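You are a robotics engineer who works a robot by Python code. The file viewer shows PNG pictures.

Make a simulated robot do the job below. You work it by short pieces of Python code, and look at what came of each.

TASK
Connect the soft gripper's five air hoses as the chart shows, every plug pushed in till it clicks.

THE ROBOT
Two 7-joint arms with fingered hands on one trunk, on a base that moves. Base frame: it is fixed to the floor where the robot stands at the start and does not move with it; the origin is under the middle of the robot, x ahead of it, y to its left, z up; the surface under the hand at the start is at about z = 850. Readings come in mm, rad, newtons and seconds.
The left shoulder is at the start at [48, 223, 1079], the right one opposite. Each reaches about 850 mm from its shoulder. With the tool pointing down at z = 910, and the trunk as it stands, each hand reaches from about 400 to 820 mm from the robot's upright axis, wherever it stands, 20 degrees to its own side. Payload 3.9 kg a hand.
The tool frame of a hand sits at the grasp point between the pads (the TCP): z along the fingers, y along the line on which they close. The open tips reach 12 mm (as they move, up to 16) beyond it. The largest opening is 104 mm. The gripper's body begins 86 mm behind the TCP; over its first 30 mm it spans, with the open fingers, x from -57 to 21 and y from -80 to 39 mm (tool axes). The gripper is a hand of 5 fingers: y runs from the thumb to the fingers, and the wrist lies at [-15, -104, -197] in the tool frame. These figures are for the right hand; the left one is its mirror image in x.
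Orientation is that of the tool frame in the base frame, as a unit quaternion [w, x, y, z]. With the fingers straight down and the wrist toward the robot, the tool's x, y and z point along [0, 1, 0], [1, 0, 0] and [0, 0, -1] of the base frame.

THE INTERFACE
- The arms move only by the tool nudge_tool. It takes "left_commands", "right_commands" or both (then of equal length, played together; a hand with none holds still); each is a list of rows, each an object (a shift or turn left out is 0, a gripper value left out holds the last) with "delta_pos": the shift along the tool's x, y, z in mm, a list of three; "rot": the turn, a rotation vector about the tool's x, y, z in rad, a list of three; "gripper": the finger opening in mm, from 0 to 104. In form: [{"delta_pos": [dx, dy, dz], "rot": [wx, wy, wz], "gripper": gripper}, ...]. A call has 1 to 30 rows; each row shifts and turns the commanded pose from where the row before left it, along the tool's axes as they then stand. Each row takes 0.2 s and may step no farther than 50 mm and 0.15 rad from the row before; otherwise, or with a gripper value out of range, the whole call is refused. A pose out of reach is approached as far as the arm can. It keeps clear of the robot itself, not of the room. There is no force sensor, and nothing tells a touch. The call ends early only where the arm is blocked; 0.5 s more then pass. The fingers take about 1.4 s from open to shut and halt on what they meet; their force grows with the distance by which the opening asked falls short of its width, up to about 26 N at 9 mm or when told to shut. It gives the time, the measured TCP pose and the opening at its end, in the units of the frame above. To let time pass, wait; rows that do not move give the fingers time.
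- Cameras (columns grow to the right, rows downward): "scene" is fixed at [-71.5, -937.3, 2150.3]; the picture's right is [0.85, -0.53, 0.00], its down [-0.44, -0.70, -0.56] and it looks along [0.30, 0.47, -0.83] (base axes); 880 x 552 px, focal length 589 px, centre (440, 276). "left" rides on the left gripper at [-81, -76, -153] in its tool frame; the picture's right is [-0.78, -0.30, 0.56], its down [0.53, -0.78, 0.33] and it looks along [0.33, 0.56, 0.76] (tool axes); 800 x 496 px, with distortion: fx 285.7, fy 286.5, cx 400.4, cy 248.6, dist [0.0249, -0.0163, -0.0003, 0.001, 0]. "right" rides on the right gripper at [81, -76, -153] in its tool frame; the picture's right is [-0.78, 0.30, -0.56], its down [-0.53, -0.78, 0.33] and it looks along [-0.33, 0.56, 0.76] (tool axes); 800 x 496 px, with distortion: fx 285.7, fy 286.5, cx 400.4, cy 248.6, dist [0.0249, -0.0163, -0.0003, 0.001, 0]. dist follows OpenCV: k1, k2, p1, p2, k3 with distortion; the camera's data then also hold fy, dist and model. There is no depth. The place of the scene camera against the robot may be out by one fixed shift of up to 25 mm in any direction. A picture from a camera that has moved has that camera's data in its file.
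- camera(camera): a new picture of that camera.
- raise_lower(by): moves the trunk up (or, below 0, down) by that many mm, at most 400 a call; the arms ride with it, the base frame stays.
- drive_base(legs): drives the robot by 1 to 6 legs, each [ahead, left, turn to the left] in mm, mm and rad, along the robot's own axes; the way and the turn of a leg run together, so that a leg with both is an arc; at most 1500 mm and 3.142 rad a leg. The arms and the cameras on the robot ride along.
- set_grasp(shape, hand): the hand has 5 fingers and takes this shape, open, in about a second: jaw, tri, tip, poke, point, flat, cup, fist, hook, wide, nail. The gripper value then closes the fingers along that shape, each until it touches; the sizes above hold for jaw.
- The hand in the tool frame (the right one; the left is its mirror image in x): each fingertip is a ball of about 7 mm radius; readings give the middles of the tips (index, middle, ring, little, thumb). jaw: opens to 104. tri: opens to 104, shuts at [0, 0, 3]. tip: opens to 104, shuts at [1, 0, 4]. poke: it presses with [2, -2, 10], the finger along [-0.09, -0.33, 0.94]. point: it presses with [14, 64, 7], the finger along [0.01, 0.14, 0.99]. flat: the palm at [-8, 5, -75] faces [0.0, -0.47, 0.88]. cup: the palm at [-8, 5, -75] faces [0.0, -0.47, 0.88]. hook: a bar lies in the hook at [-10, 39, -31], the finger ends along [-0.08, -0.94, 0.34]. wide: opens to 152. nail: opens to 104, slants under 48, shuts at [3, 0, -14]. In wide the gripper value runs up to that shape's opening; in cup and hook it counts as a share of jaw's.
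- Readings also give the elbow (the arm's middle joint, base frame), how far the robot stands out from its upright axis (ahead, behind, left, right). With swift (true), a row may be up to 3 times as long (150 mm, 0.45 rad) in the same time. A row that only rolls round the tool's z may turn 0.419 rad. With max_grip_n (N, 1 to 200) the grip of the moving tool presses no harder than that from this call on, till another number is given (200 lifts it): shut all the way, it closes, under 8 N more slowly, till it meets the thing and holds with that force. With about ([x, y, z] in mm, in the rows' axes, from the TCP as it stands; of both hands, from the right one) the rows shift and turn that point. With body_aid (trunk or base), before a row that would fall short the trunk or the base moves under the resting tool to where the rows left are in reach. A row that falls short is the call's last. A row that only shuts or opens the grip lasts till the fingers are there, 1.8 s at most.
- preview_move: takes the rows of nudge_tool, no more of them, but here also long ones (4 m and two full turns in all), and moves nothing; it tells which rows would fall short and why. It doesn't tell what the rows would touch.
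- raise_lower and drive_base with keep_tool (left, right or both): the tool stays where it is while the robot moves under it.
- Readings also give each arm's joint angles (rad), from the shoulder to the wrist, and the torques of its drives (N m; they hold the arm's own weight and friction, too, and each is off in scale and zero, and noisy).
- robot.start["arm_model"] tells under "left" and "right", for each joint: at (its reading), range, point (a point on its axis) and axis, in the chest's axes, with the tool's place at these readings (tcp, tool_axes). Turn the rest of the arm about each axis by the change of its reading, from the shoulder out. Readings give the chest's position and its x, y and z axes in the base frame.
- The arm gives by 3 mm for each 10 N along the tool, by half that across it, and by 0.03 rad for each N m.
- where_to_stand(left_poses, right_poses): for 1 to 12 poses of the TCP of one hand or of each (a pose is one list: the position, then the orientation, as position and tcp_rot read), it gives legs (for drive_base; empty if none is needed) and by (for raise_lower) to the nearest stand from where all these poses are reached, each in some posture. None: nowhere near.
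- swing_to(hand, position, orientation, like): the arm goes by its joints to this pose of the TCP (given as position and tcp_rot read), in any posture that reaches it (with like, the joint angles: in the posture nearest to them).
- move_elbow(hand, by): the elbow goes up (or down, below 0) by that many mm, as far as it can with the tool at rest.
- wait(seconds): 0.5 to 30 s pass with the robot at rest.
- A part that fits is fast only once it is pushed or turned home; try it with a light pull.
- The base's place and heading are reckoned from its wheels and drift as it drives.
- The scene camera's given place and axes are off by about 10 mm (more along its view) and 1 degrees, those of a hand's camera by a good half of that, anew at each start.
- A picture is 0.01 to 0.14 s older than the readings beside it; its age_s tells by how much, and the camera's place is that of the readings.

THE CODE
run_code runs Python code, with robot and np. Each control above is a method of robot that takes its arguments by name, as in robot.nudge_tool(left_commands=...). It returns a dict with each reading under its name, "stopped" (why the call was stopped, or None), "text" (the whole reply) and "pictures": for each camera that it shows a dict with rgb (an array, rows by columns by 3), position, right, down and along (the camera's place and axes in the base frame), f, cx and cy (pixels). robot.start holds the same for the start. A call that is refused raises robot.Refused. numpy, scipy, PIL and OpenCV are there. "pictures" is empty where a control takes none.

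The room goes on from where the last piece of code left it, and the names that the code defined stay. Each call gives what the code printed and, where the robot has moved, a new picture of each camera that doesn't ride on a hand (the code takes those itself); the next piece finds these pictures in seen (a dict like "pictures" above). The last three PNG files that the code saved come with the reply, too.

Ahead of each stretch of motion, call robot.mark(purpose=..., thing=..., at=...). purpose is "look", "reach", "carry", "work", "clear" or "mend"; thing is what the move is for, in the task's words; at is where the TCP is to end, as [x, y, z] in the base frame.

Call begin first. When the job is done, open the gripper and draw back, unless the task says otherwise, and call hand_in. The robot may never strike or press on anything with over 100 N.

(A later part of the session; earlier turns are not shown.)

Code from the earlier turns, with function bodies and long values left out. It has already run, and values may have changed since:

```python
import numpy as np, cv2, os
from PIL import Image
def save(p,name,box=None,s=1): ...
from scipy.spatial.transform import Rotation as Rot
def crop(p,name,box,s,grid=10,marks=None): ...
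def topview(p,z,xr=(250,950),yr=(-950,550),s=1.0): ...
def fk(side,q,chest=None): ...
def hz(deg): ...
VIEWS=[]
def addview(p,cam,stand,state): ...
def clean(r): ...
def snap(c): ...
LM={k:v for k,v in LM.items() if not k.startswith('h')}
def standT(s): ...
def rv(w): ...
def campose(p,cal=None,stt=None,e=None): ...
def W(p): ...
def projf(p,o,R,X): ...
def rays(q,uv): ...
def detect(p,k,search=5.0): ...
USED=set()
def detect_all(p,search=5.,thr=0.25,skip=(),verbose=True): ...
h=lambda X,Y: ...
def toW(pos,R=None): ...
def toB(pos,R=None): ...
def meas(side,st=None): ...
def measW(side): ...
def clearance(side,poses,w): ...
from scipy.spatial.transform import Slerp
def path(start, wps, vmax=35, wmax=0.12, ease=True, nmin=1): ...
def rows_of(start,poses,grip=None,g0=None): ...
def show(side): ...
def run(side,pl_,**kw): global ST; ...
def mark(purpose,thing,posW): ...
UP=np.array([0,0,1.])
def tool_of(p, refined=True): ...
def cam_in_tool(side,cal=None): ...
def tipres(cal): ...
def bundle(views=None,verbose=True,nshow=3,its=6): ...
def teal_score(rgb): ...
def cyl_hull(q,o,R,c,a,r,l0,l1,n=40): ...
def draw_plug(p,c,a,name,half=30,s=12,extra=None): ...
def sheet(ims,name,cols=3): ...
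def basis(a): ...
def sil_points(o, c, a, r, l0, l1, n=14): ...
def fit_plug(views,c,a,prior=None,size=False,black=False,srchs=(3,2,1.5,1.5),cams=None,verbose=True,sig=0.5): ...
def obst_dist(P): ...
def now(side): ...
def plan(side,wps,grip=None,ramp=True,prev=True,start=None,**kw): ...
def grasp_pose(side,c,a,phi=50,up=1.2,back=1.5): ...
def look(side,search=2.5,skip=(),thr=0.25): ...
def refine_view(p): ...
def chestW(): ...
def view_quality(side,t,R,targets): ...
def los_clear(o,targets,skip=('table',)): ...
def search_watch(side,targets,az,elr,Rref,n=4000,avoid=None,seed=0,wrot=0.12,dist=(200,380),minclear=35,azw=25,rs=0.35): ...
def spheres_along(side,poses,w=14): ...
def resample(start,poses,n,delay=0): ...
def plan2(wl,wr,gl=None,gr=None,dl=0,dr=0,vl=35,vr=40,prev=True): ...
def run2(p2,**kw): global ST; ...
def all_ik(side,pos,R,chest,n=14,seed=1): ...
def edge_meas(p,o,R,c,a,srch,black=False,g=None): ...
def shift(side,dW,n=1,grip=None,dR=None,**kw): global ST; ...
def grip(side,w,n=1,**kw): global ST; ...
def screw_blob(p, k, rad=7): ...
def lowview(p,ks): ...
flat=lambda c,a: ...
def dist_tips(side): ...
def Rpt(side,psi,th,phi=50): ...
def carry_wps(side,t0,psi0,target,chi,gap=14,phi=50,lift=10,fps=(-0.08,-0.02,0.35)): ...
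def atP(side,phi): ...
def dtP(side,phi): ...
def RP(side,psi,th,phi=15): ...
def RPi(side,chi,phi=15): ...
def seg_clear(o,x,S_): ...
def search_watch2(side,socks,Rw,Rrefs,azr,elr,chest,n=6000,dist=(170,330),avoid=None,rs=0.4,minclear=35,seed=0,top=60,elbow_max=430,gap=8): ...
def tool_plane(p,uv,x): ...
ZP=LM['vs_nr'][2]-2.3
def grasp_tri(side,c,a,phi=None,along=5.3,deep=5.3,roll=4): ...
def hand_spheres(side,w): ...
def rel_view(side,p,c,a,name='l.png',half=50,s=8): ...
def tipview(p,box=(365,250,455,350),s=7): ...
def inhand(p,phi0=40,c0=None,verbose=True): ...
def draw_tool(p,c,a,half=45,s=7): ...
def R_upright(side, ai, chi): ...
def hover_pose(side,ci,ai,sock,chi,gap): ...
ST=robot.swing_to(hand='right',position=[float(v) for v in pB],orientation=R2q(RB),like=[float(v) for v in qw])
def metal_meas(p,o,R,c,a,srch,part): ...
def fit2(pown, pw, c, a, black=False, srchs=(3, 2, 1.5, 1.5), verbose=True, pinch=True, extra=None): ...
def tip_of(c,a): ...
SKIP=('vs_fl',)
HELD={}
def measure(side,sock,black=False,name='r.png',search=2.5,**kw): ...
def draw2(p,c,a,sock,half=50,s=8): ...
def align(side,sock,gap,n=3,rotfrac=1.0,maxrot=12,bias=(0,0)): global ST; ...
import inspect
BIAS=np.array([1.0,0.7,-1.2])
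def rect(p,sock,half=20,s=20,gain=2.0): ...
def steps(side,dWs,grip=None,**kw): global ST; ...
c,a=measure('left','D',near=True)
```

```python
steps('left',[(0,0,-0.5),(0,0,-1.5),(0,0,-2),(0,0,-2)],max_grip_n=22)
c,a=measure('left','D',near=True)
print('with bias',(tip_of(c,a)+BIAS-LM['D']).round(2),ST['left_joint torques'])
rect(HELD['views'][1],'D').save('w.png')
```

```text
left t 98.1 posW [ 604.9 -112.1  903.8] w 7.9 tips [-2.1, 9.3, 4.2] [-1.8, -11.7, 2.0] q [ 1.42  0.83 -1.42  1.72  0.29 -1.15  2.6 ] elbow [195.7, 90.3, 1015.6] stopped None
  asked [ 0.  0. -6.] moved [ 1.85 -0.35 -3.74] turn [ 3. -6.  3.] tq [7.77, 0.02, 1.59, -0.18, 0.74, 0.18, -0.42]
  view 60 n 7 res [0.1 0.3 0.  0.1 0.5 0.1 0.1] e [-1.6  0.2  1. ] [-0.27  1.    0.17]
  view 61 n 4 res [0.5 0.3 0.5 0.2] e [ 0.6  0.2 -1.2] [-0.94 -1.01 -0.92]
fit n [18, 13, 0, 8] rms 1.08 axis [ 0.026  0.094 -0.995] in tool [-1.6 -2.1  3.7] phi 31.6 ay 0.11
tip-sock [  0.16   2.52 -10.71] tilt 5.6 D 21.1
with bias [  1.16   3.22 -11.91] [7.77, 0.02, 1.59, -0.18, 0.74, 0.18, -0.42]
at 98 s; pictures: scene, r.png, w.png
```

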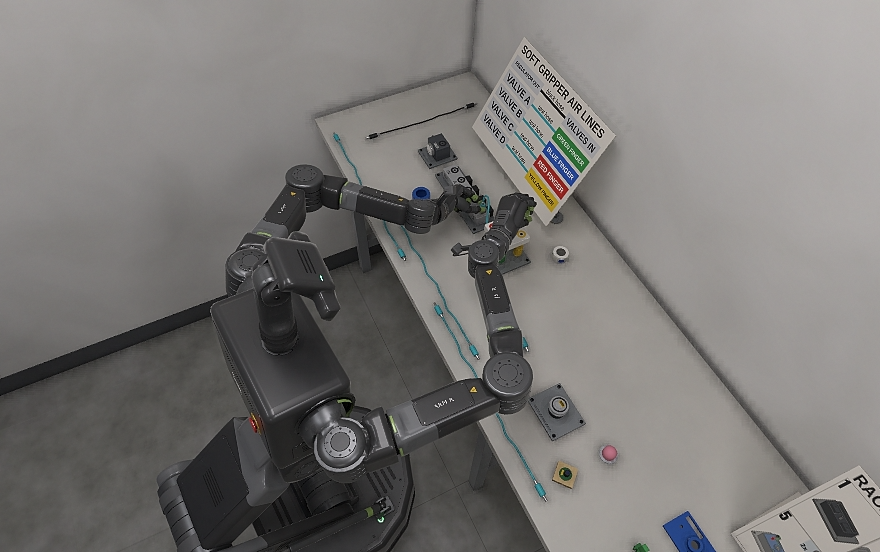

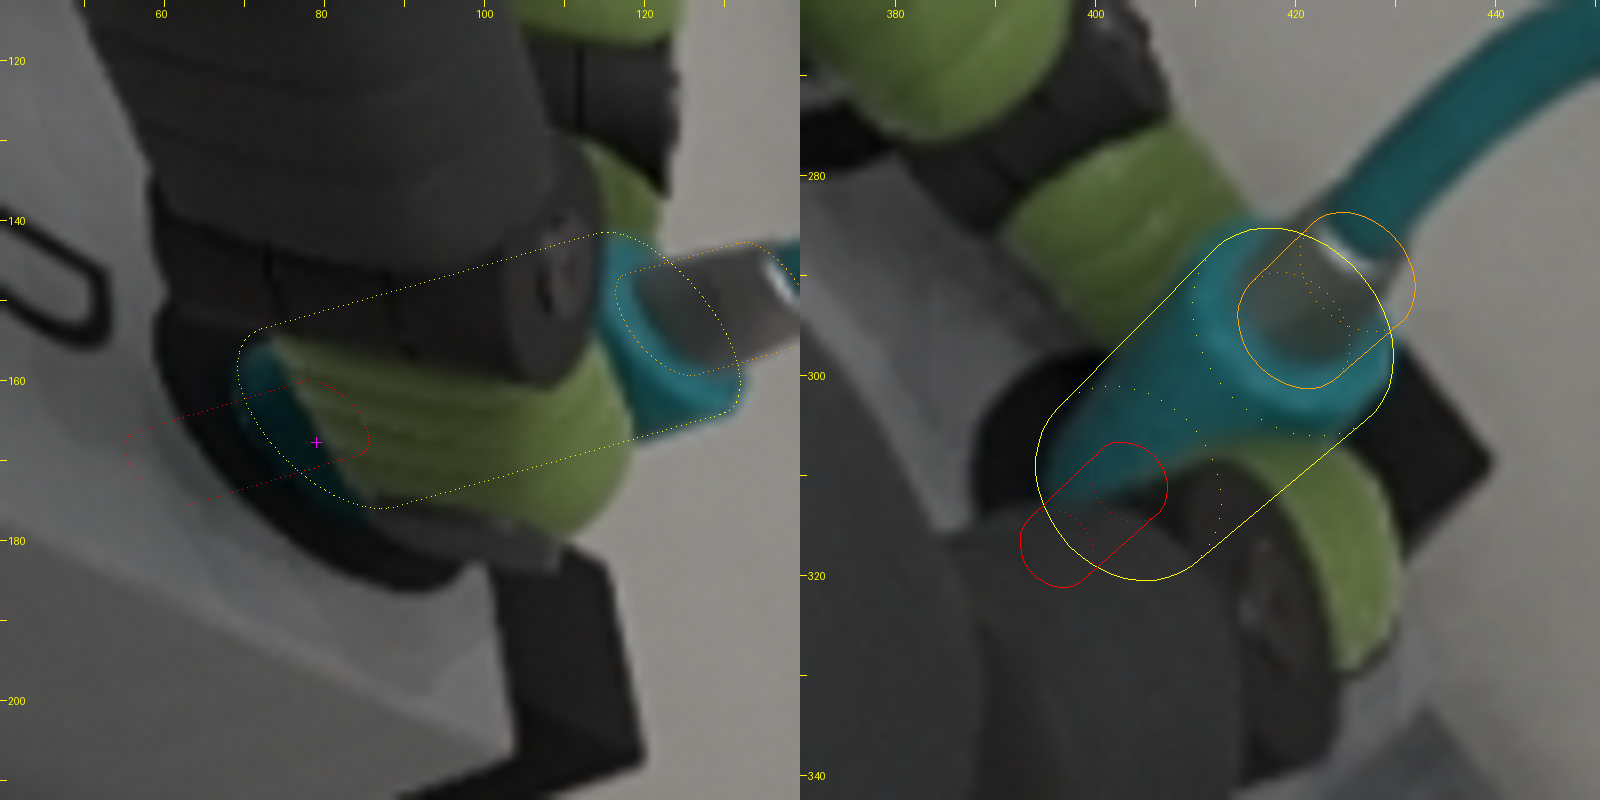

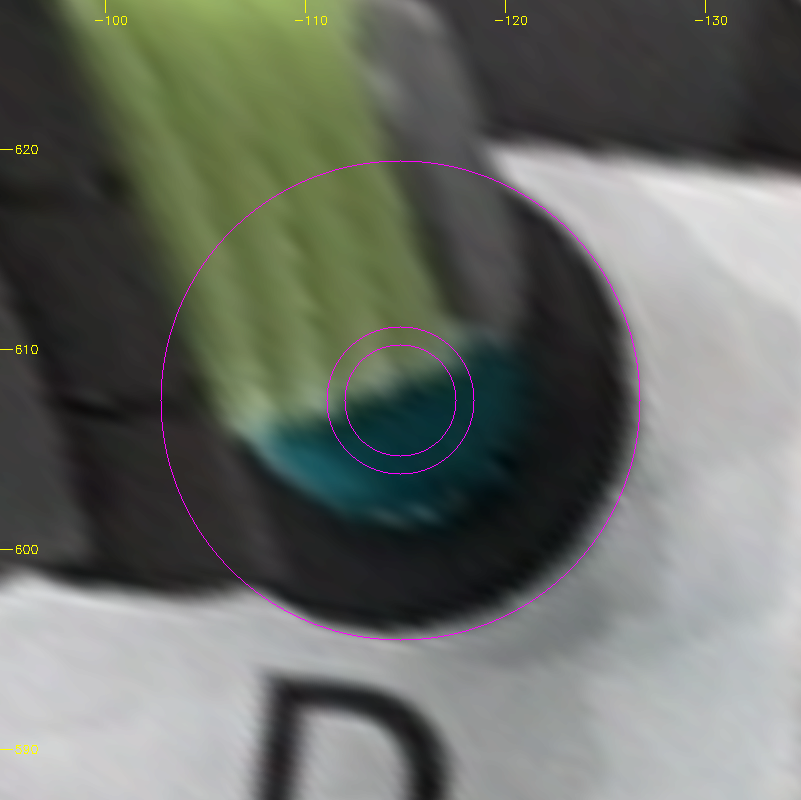

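```python
def force(side,tq0,tq=None):
    tcp,Rt,pts,axs=fk(side,ST[side+'_joint angles'],chestW())
    J=np.cross(axs,(tcp-pts)/1000);d=np.array(ST[side+'_joint torques'] if tq is None else tq)-np.array(tq0)
    F,res=np.linalg.lstsq(J,-d,rcond=None)[:2]
    return F.round(1),round(float(-(J[:,2]@d)/(J[:,2]@J[:,2])),1)
tq0=[15.74,1.73,6.87,0.65,-1.01,0.37,-0.07]
for tq in ([12.84,1.14,4.99,0.07,-0.37,0.17,-0.23],[9.38,1.04,3.04,-0.6,0.24,0.01,-0.33],None): print(force('left',tq0,tq))
t,R=now('left');print(clearance('left',[(t,R)],14))
```

```text
(array([-2.4,  0.7,  5.1]), 4.4)
(array([-4. ,  0.8, 10.5]), 9.4)
(array([-4.1,  2.3, 13.2]), 12.1)
{'table': (32.4, 0, 13), 'valves': (1.1, 0, 11)}
at 98 s; pictures: none, as the robot has not moved
```

```python
steps('left',[(0,0,-2.5)])
print(force('left',tq0))
def wsnap(side,sock):
    p=snap(side);prev=[q for q in VIEWS[:p['id']] if q['cam']==p['cam'] and q['stand']==p['stand'] and q.get('obs')]
    if prev and np.linalg.norm(np.array(prev[-1]['position'])-p['position'])<40: p['e']=prev[-1]['e'].copy()
    detect_all(p,2.5,skip=SKIP+(sock,),verbose=False);refine_view(p);return p
p1=wsnap('right','D')
steps('left',[(0,0,4),(0,0,4),(0,0,3.5)])
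print(force('left',tq0))
p2=wsnap('right','D')
sheet([rect(p1,'D'),rect(p2,'D')],'w.png')
sheet([crop(p,None,(40,110,160,210),7) for p in(p1,p2)],'r.png')
```

```text
left t 98.4 posW [ 604.7 -112.1  903.4] w 7.9 tips [-2.1, 9.3, 4.2] [-1.8, -11.7, 2.0] q [ 1.41  0.83 -1.42  1.73  0.28 -1.15  2.61] elbow [195.7, 90.3, 1015.6] stopped None
  asked [ 0.   0.  -2.5] moved [-1.92 -0.41 -1.77] turn [-1. -1. -2.] tq [5.8, 0.68, 0.31, -0.3, 1.35, 0.07, -0.55]
(array([-1.9,  1.5, 15.6]), 15.1)
  view 62 n 4 res [0.5 0.4 0.5 0.2] e [ 0.7  0.2 -1.1] [-0.84 -0.99 -0.95]
left t 99.2 posW [ 605.6 -111.6  906.6] w 7.8 tips [-0.5, 10.0, 4.1] [-0.9, -12.0, 2.2] q [ 1.42  0.83 -1.41  1.73  0.3  -1.17  2.59] elbow [199.0, 94.1, 1015.1] stopped None
  asked [ 0.   0.  11.5] moved [0.7  0.3  1.73] turn [ 2. 14.  2.] tq [14.59, -0.1, 6.18, 1.35, -0.62, 0.61, -0.19]
(array([-1.1,  2.6,  2. ]), 1.6)
  view 63 n 4 res [0.4 0.5 0.3 0.3] e [-1.6  0.1  0.9] [-0.94 -0.86 -1.34]
at 99 s; pictures: scene, w.png, r.png
```

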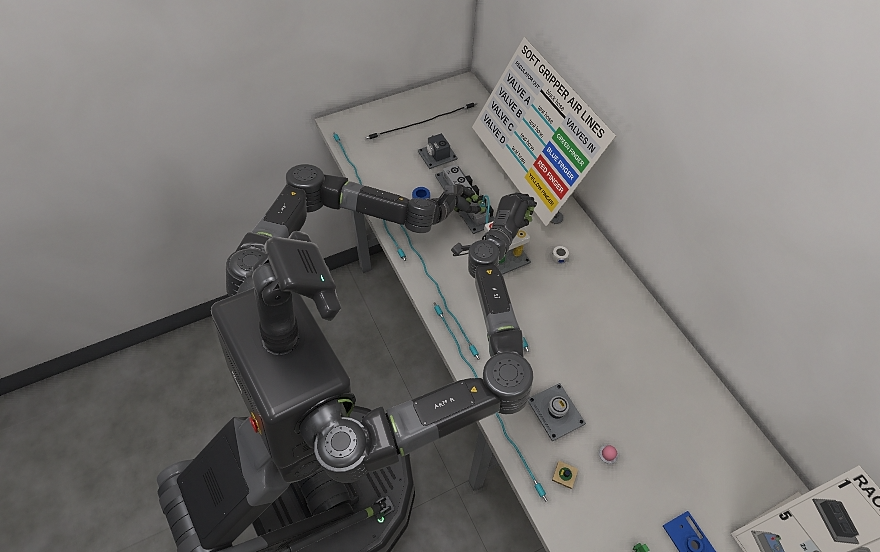

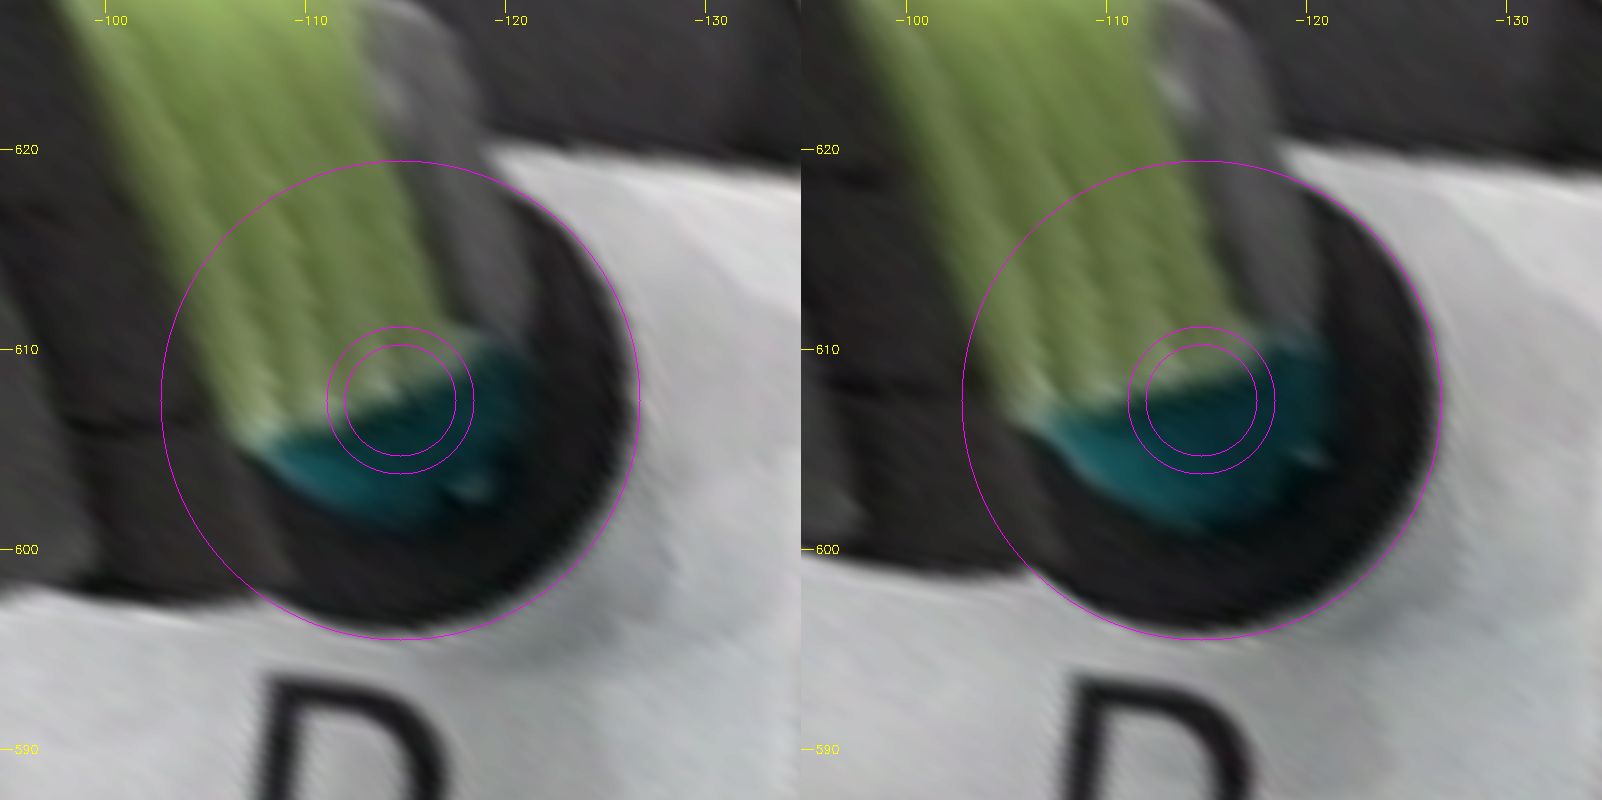

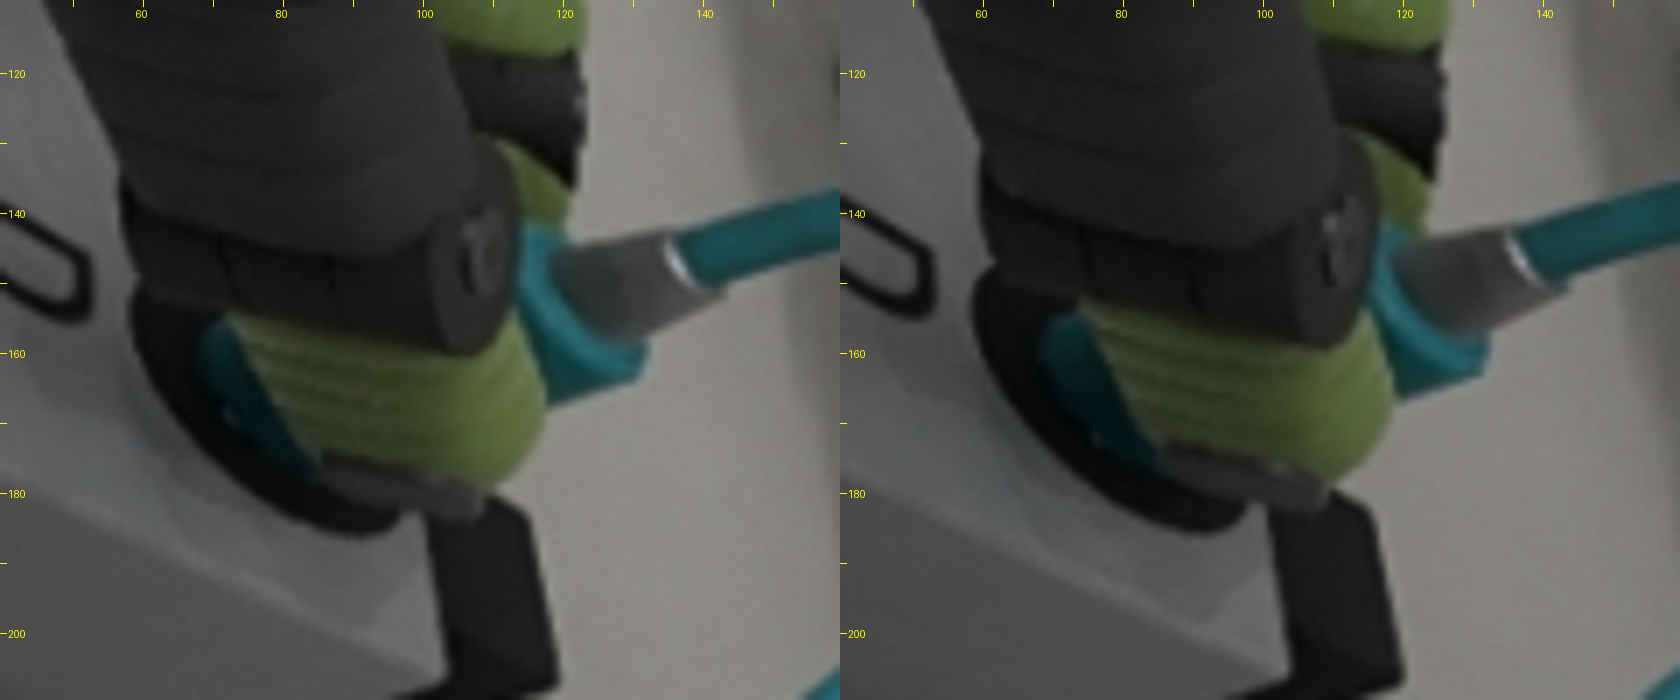

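```python
steps('left',[(0,0,2.5),(0,0,2.5)])
print(force('left',tq0))
p3=wsnap('right','D')
sheet([rect(p2,'D'),rect(p3,'D')],'w.png')
sheet([crop(p,None,(40,110,160,210),7) for p in(p2,p3)],'r.png')
```

```text
left t 99.9 posW [ 605.4 -113.   907.8] w 7.3 tips [-0.5, 10.0, 4.1] [0.7, -10.9, 1.3] q [ 1.45  0.83 -1.44  1.74  0.32 -1.17  2.59] elbow [200.9, 91.1, 1021.4] stopped None
  asked [0. 0. 5.] moved [ 0.56 -0.27  1.96] turn [-1.  6. -2.] tq [19.67, 0.29, 9.94, 1.74, -2.01, 0.81, 0.16]
(array([-0.8,  2. , -6.1]), -6.4)
  view 64 n 4 res [0.4 0.4 0.4 0.3] e [-1.5 -0.   0.7] [-0.95 -0.86 -1.27]
at 100 s; pictures: scene, w.png, r.png
```

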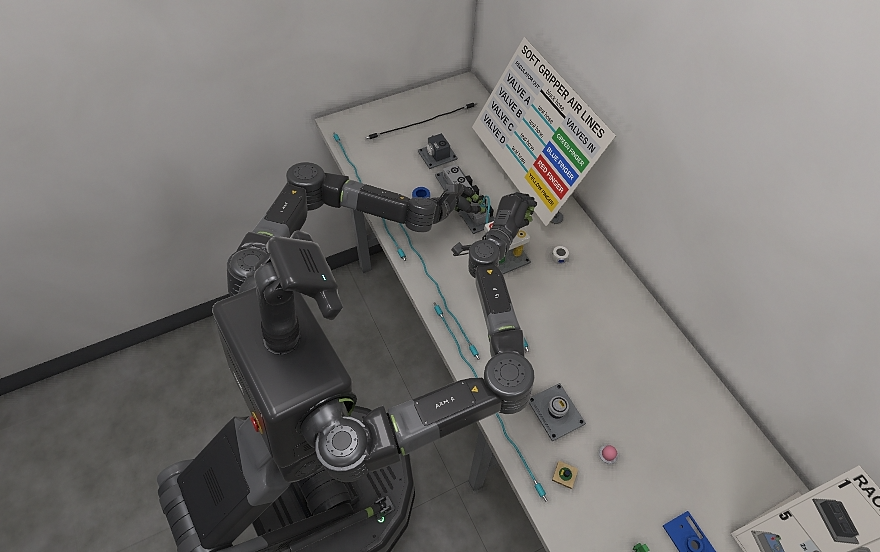

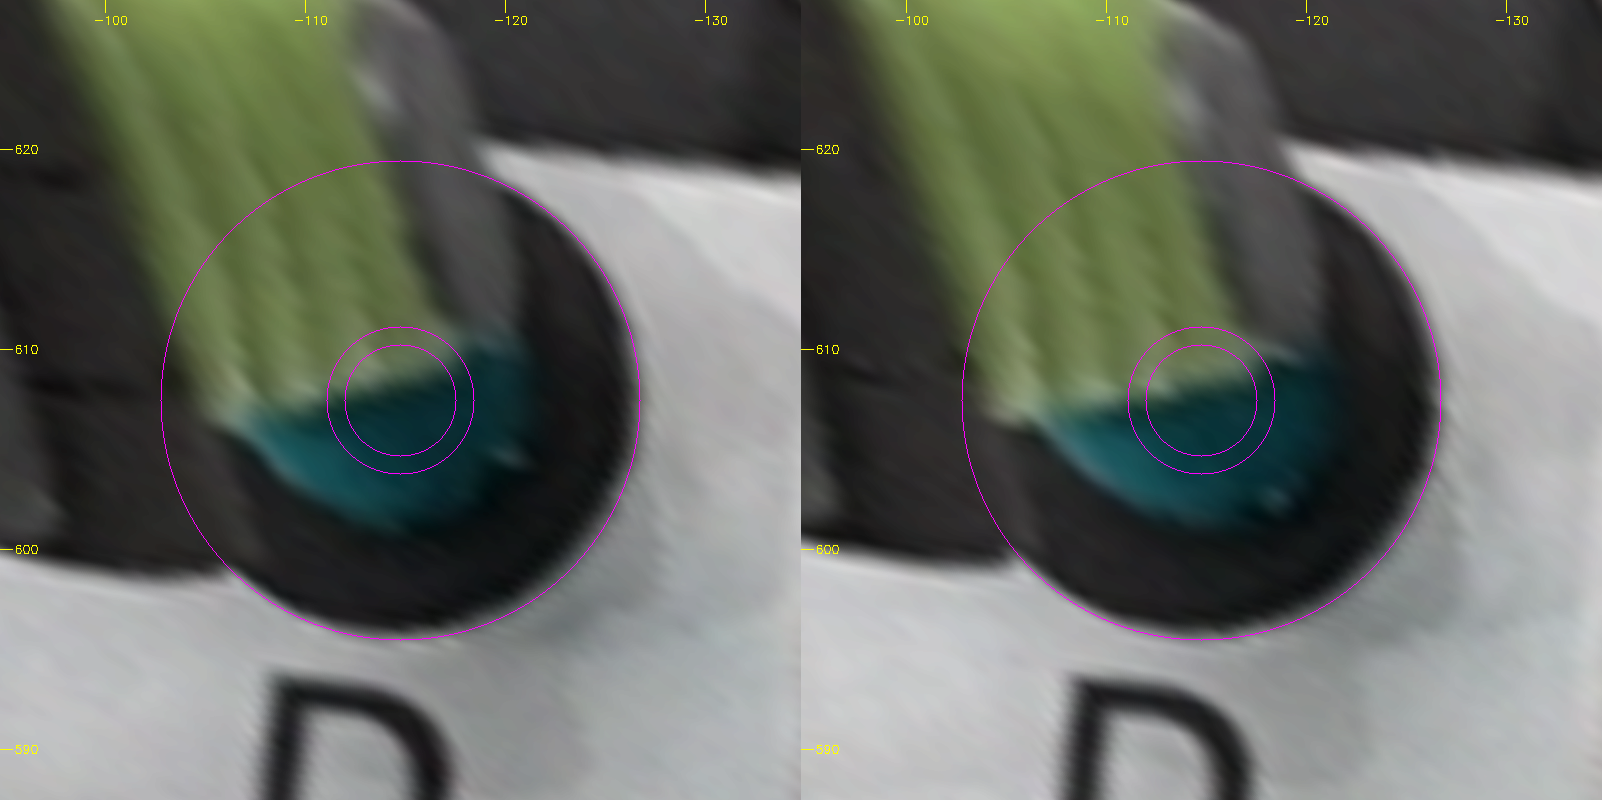

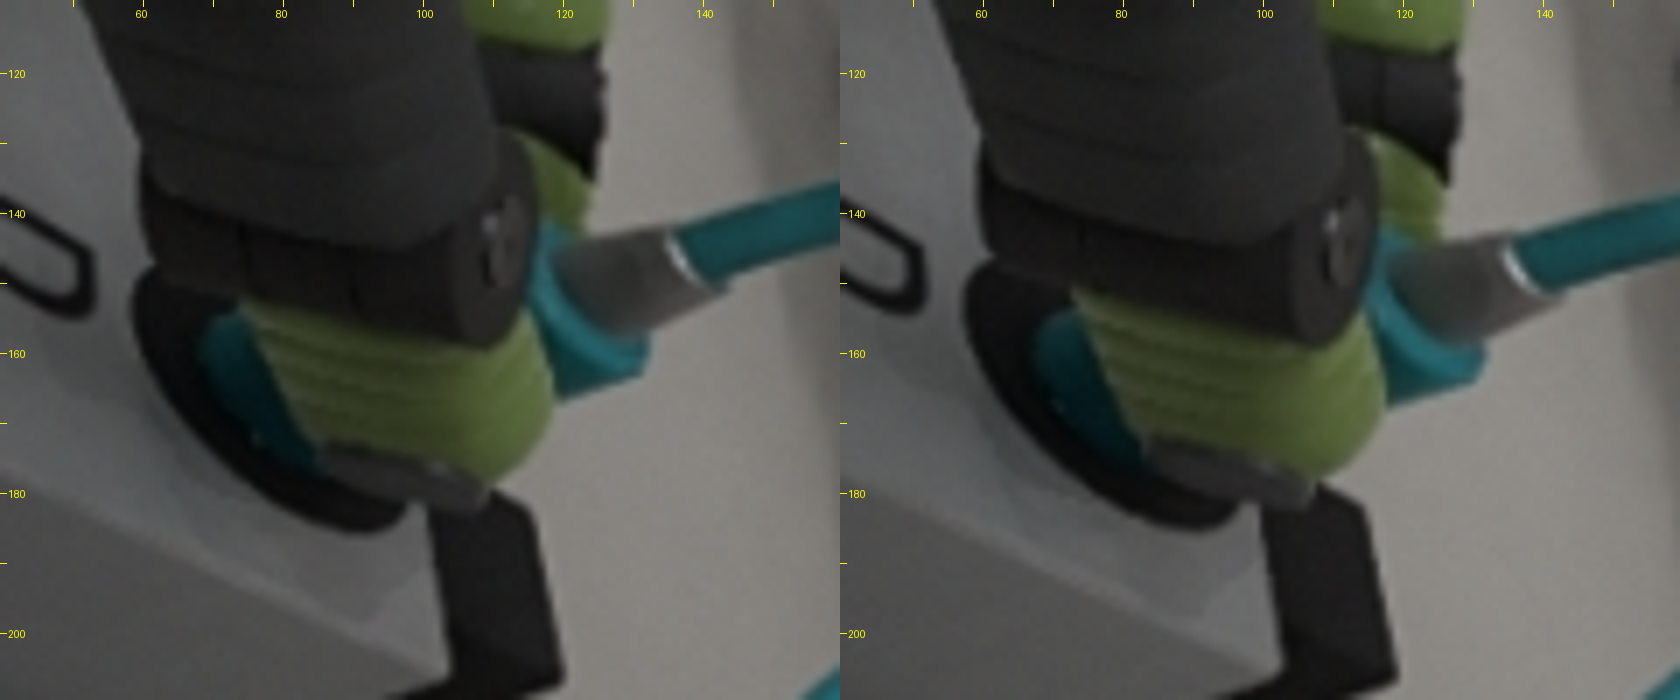

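```python
USED.add('D')
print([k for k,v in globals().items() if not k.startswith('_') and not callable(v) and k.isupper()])
X=np.array([410,37,ZP]);ims=[]
for p in VIEWS:
    if p['cam']=='scene': continue
    o,R=campose(p);uv,Xc=projf(p,o,R,X)
    if Xc[0,2]>50 and 20<uv[0,0]<780 and 20<uv[0,1]<476 and (Xc[0,0]**2+Xc[0,1]**2)/Xc[0,2]**2<3:
        print(p['id'],p['cam'],p['stand'],uv.round(0),o.round(0),round(np.linalg.norm(Xc)))
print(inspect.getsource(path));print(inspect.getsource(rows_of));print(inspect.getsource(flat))
```

```text
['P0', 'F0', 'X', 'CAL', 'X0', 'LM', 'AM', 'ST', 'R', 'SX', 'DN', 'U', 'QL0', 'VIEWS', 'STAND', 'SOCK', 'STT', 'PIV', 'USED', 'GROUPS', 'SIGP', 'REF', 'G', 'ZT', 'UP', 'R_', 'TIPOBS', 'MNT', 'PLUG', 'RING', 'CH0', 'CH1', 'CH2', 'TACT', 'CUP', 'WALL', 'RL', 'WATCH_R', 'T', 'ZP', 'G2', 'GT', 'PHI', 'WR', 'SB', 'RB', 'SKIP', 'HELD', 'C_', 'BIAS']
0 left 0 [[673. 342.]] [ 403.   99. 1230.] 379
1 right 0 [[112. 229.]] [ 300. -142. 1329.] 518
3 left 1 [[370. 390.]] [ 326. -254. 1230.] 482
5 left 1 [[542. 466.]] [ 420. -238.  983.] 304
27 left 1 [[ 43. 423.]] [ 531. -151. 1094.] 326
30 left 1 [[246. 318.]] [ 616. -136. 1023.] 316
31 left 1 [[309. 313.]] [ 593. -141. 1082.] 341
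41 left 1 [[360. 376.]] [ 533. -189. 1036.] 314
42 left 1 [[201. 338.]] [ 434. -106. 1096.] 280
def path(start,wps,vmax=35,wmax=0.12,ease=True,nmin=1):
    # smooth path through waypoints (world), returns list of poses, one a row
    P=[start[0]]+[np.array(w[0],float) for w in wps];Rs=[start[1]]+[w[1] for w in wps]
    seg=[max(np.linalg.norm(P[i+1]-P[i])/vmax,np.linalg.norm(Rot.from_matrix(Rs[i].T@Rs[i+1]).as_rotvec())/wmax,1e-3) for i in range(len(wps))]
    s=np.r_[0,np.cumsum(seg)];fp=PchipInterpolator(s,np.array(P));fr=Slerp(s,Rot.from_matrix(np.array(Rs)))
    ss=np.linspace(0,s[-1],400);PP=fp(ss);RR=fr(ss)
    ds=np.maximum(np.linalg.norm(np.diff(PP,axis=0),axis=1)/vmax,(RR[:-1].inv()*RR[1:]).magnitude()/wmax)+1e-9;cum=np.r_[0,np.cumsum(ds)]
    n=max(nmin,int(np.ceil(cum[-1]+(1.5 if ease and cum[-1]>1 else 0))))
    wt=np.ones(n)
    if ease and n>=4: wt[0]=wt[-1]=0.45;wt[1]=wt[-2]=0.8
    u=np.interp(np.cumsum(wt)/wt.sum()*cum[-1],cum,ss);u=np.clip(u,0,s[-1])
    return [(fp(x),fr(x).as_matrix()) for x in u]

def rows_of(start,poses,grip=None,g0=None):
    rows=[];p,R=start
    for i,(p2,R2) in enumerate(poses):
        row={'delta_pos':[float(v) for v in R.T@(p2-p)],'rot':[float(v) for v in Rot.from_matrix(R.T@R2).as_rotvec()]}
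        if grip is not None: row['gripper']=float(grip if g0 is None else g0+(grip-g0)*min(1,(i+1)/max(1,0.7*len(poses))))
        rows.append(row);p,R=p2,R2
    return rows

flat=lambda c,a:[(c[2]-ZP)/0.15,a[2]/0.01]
at 100 s; pictures: none, as the robot has not moved
```

```python
ims=[Image.fromarray(topview(W(VIEWS[i]),ZP,xr=(340,480),yr=(-40,100),s=4)) for i in(0,3,31,41,42,27)]
sheet(ims,'w.png')
ims=[Image.fromarray(topview(W(VIEWS[i]),ZP,xr=(280,420),yr=(-370,-230),s=4)) for i in(1,3,4,42)]
sheet(ims,'r.png',2)
```

```text
at 100 s; pictures: w.png, r.png
```

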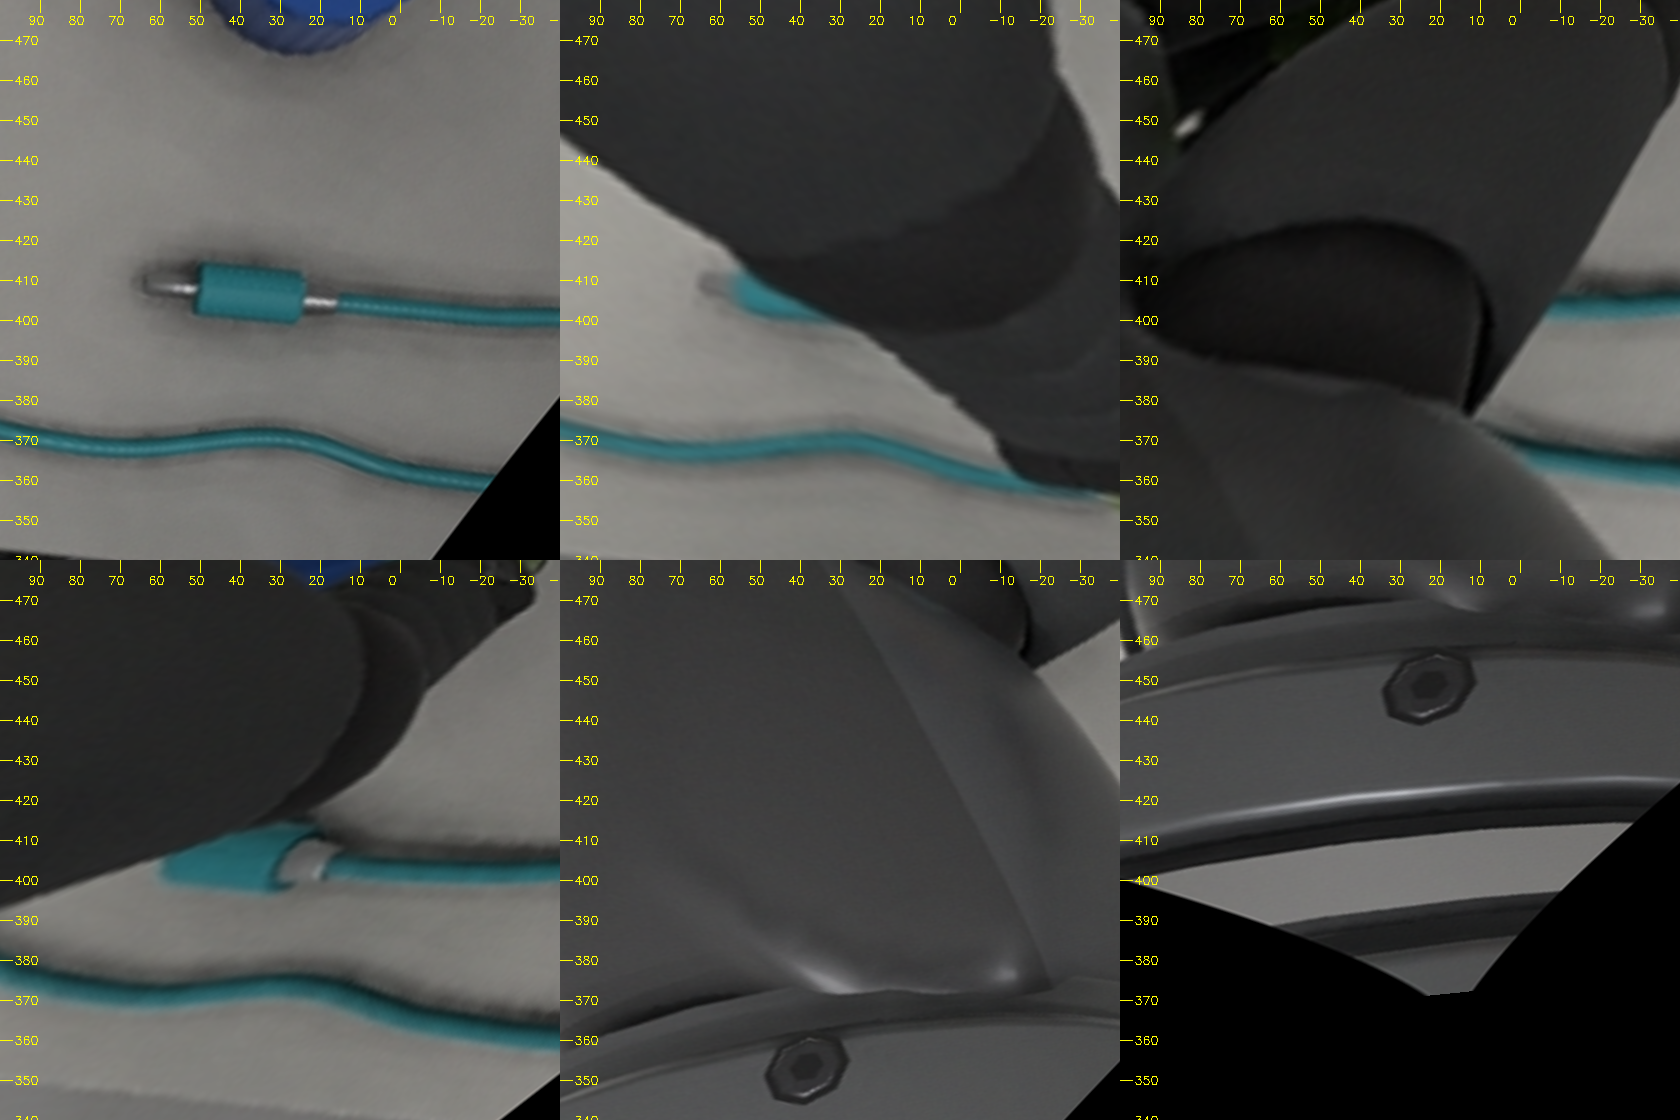

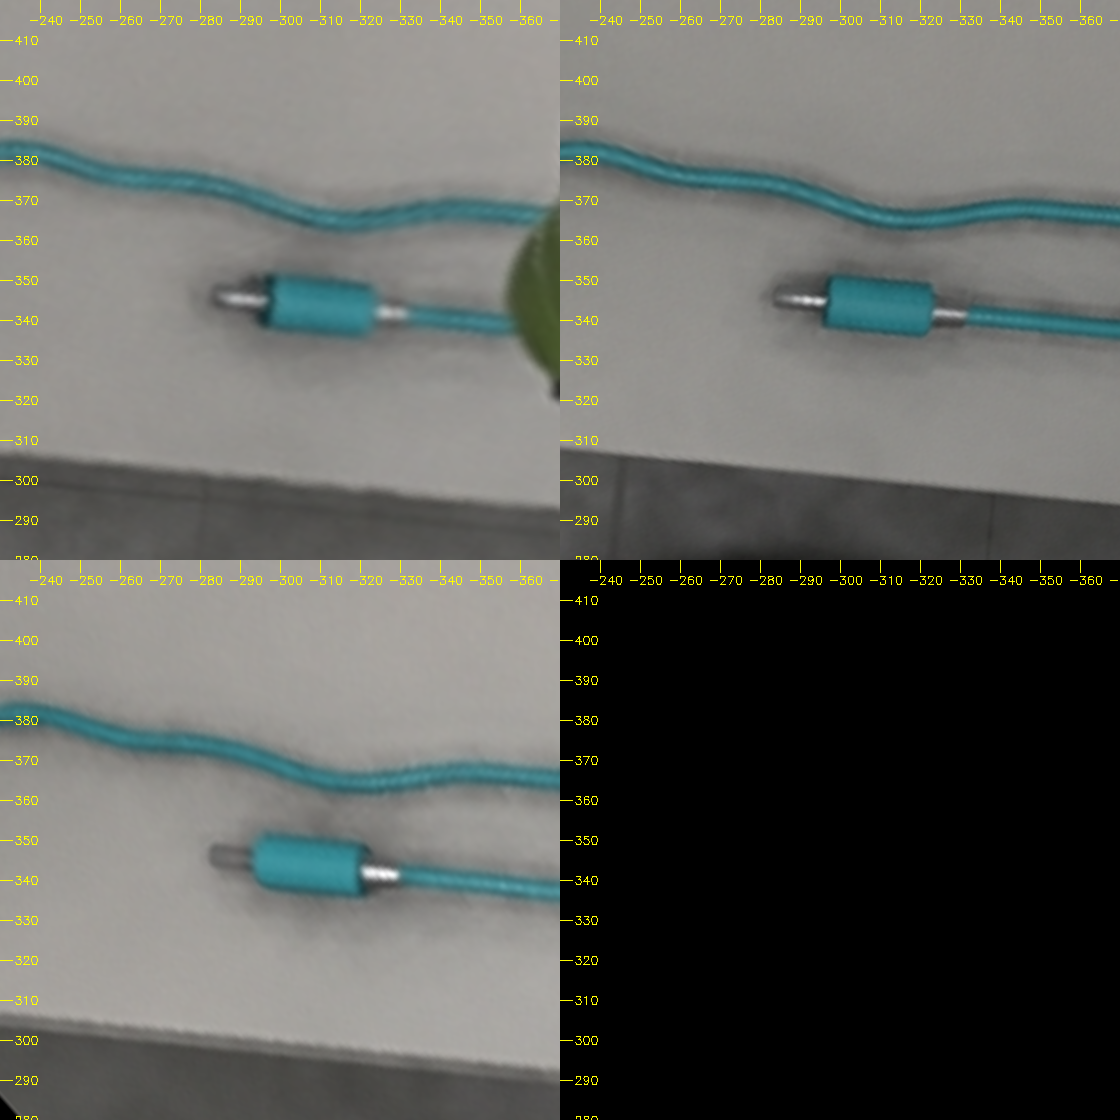

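```python
c2,a2=fit_plug([VIEWS[0]],np.array([406.5,37.5,ZP]),hz(84),prior=flat)
c4,a4=fit_plug([VIEWS[3],VIEWS[4]],np.array([343.5,-309,ZP]),hz(85),prior=flat)
def apart(side,poses,w=30):
    other='left' if side=='right' else 'right';B,rb=spheres_along(other,[now(other)],40);out=[]
    for ps in poses:
        A,ra=spheres_along(side,[ps],w);out.append(round((np.linalg.norm(A[:,None]-B[None],axis=2)-ra[:,None]-rb[None]).min()))
    return min(out)
def slerp(R0,R1,u): return Slerp([0,1],Rot.from_matrix([R0,R1]))(u).as_matrix()
t,R=now('left')
pg,Rg=grasp_pose('left',c2,a2,up=0,back=3);print(pg)
hb=-hz(-28)
wps=[(t+hb*22+UP*8,R),(t+hb*65+UP*45,slerp(R,Rg,0.15)),(np.array([465,-25,965]),slerp(R,Rg,0.55)),(pg+np.array([8,-8,55]),slerp(R,Rg,0.93)),(pg+UP*13,Rg)]
pl=plan('left',wps,grip=30,ramp=False)
print(apart('left',pl[1]))
```

```text
plug [406.81  38.25 856.15] [0.096 0.995 0.005] az 84.5 n [46] rms 0.62 sd [0.08 0.15 0.15 0.24 0.24] 
plug [ 343.67 -308.81  856.23] [0.101 0.995 0.001] az 84.2 n [44, 43] rms 0.66 sd [0.07 0.14 0.17 0.2  0.19] 
[406.738  32.319 858.591]
left 20 rows; clearance {'table': (12.3, 19, 1), 'valves': (12.3, 0, 0), 'ring': (19.9, 19, 9)}
every row is in reach
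69
at 100 s; pictures: scene
```

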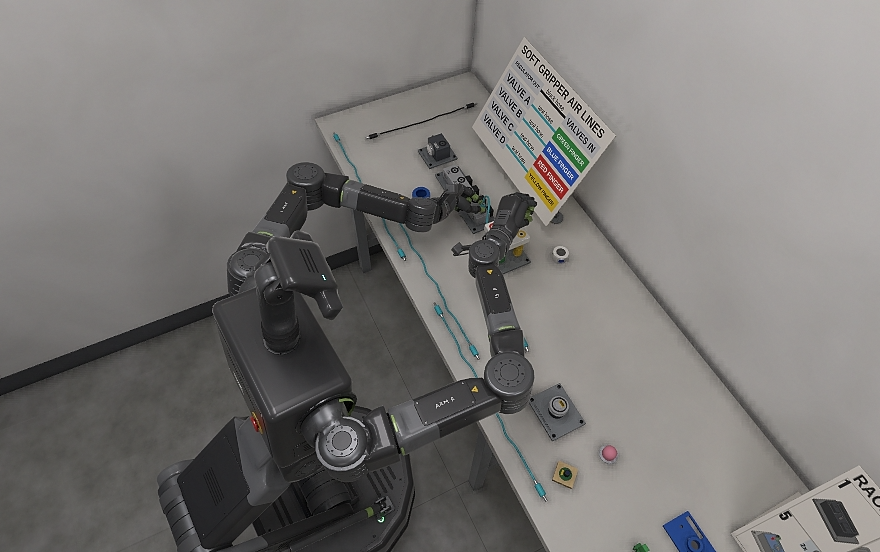

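```python
mark('clear','teal hose plug in valve D',t+hb*22+UP*8)
steps('left',[(0,0,-3),(0,0,0)],grip=30)
print(dist_tips('left'))
mark('reach','second teal hose plug',pg+UP*13)
pl=plan('left',wps,grip=30,ramp=False,prev=False)
run('left',pl)
p=look('left')
refine_view(p)
save(p,'o.png',s=2)
c,a=fit_plug([p],c2,a2,prior=flat,srchs=(4,3,2,1.5))
draw_plug(p,c,a,'l.png',half=45,s=10)
t,R=tool_of(p);print(t,(c-t)@R)
pw=wsnap('right','D');save(pw,'w.png',s=2)
```

```text
left t 101.0 posW [ 606.4 -113.2  908.9] w 26.8 tips [0.4, 21.1, 4.1] [0.0, -21.8, 3.3] q [ 1.44  0.83 -1.43  1.73  0.32 -1.16  2.59] elbow [199.5, 92.9, 1019.3] stopped None
  asked [ 0  0 -3] moved [ 0.58 -0.44  0.71] turn [ 1. -5. -2.] tq [14.77, 1.46, 6.51, 0.63, -0.97, 0.3, -0.05]
42.9
left t 105.7 posW [405.2  31.  870.4] w 31.1 tips [-0.4, 23.4, 4.2] [-0.1, -23.0, 3.0] q [ 1.78  1.09 -1.91  2.18  0.45 -1.64  0.79] elbow [138.8, 144.0, 1083.0] stopped None
  err [-1.5 -1.3 -1.2] [-1. -3. -1.]
65 left 
plug [408.71  40.48 855.91] [ 0.123  0.992 -0.003] az 83.0 n [41] rms 0.64 sd [0.55 1.2  0.32 0.42 0.15] 
[406.65   30.521 871.917] [-5.755  1.071 18.036]
  view 66 n 7 res [0.4 0.  0.5 0.3 0.8 0.4 0.6] e [-1.4 -0.4  1. ] [-0.86 -0.75 -1.33]
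at 106 s; pictures: scene, o.png, l.png, w.png
```

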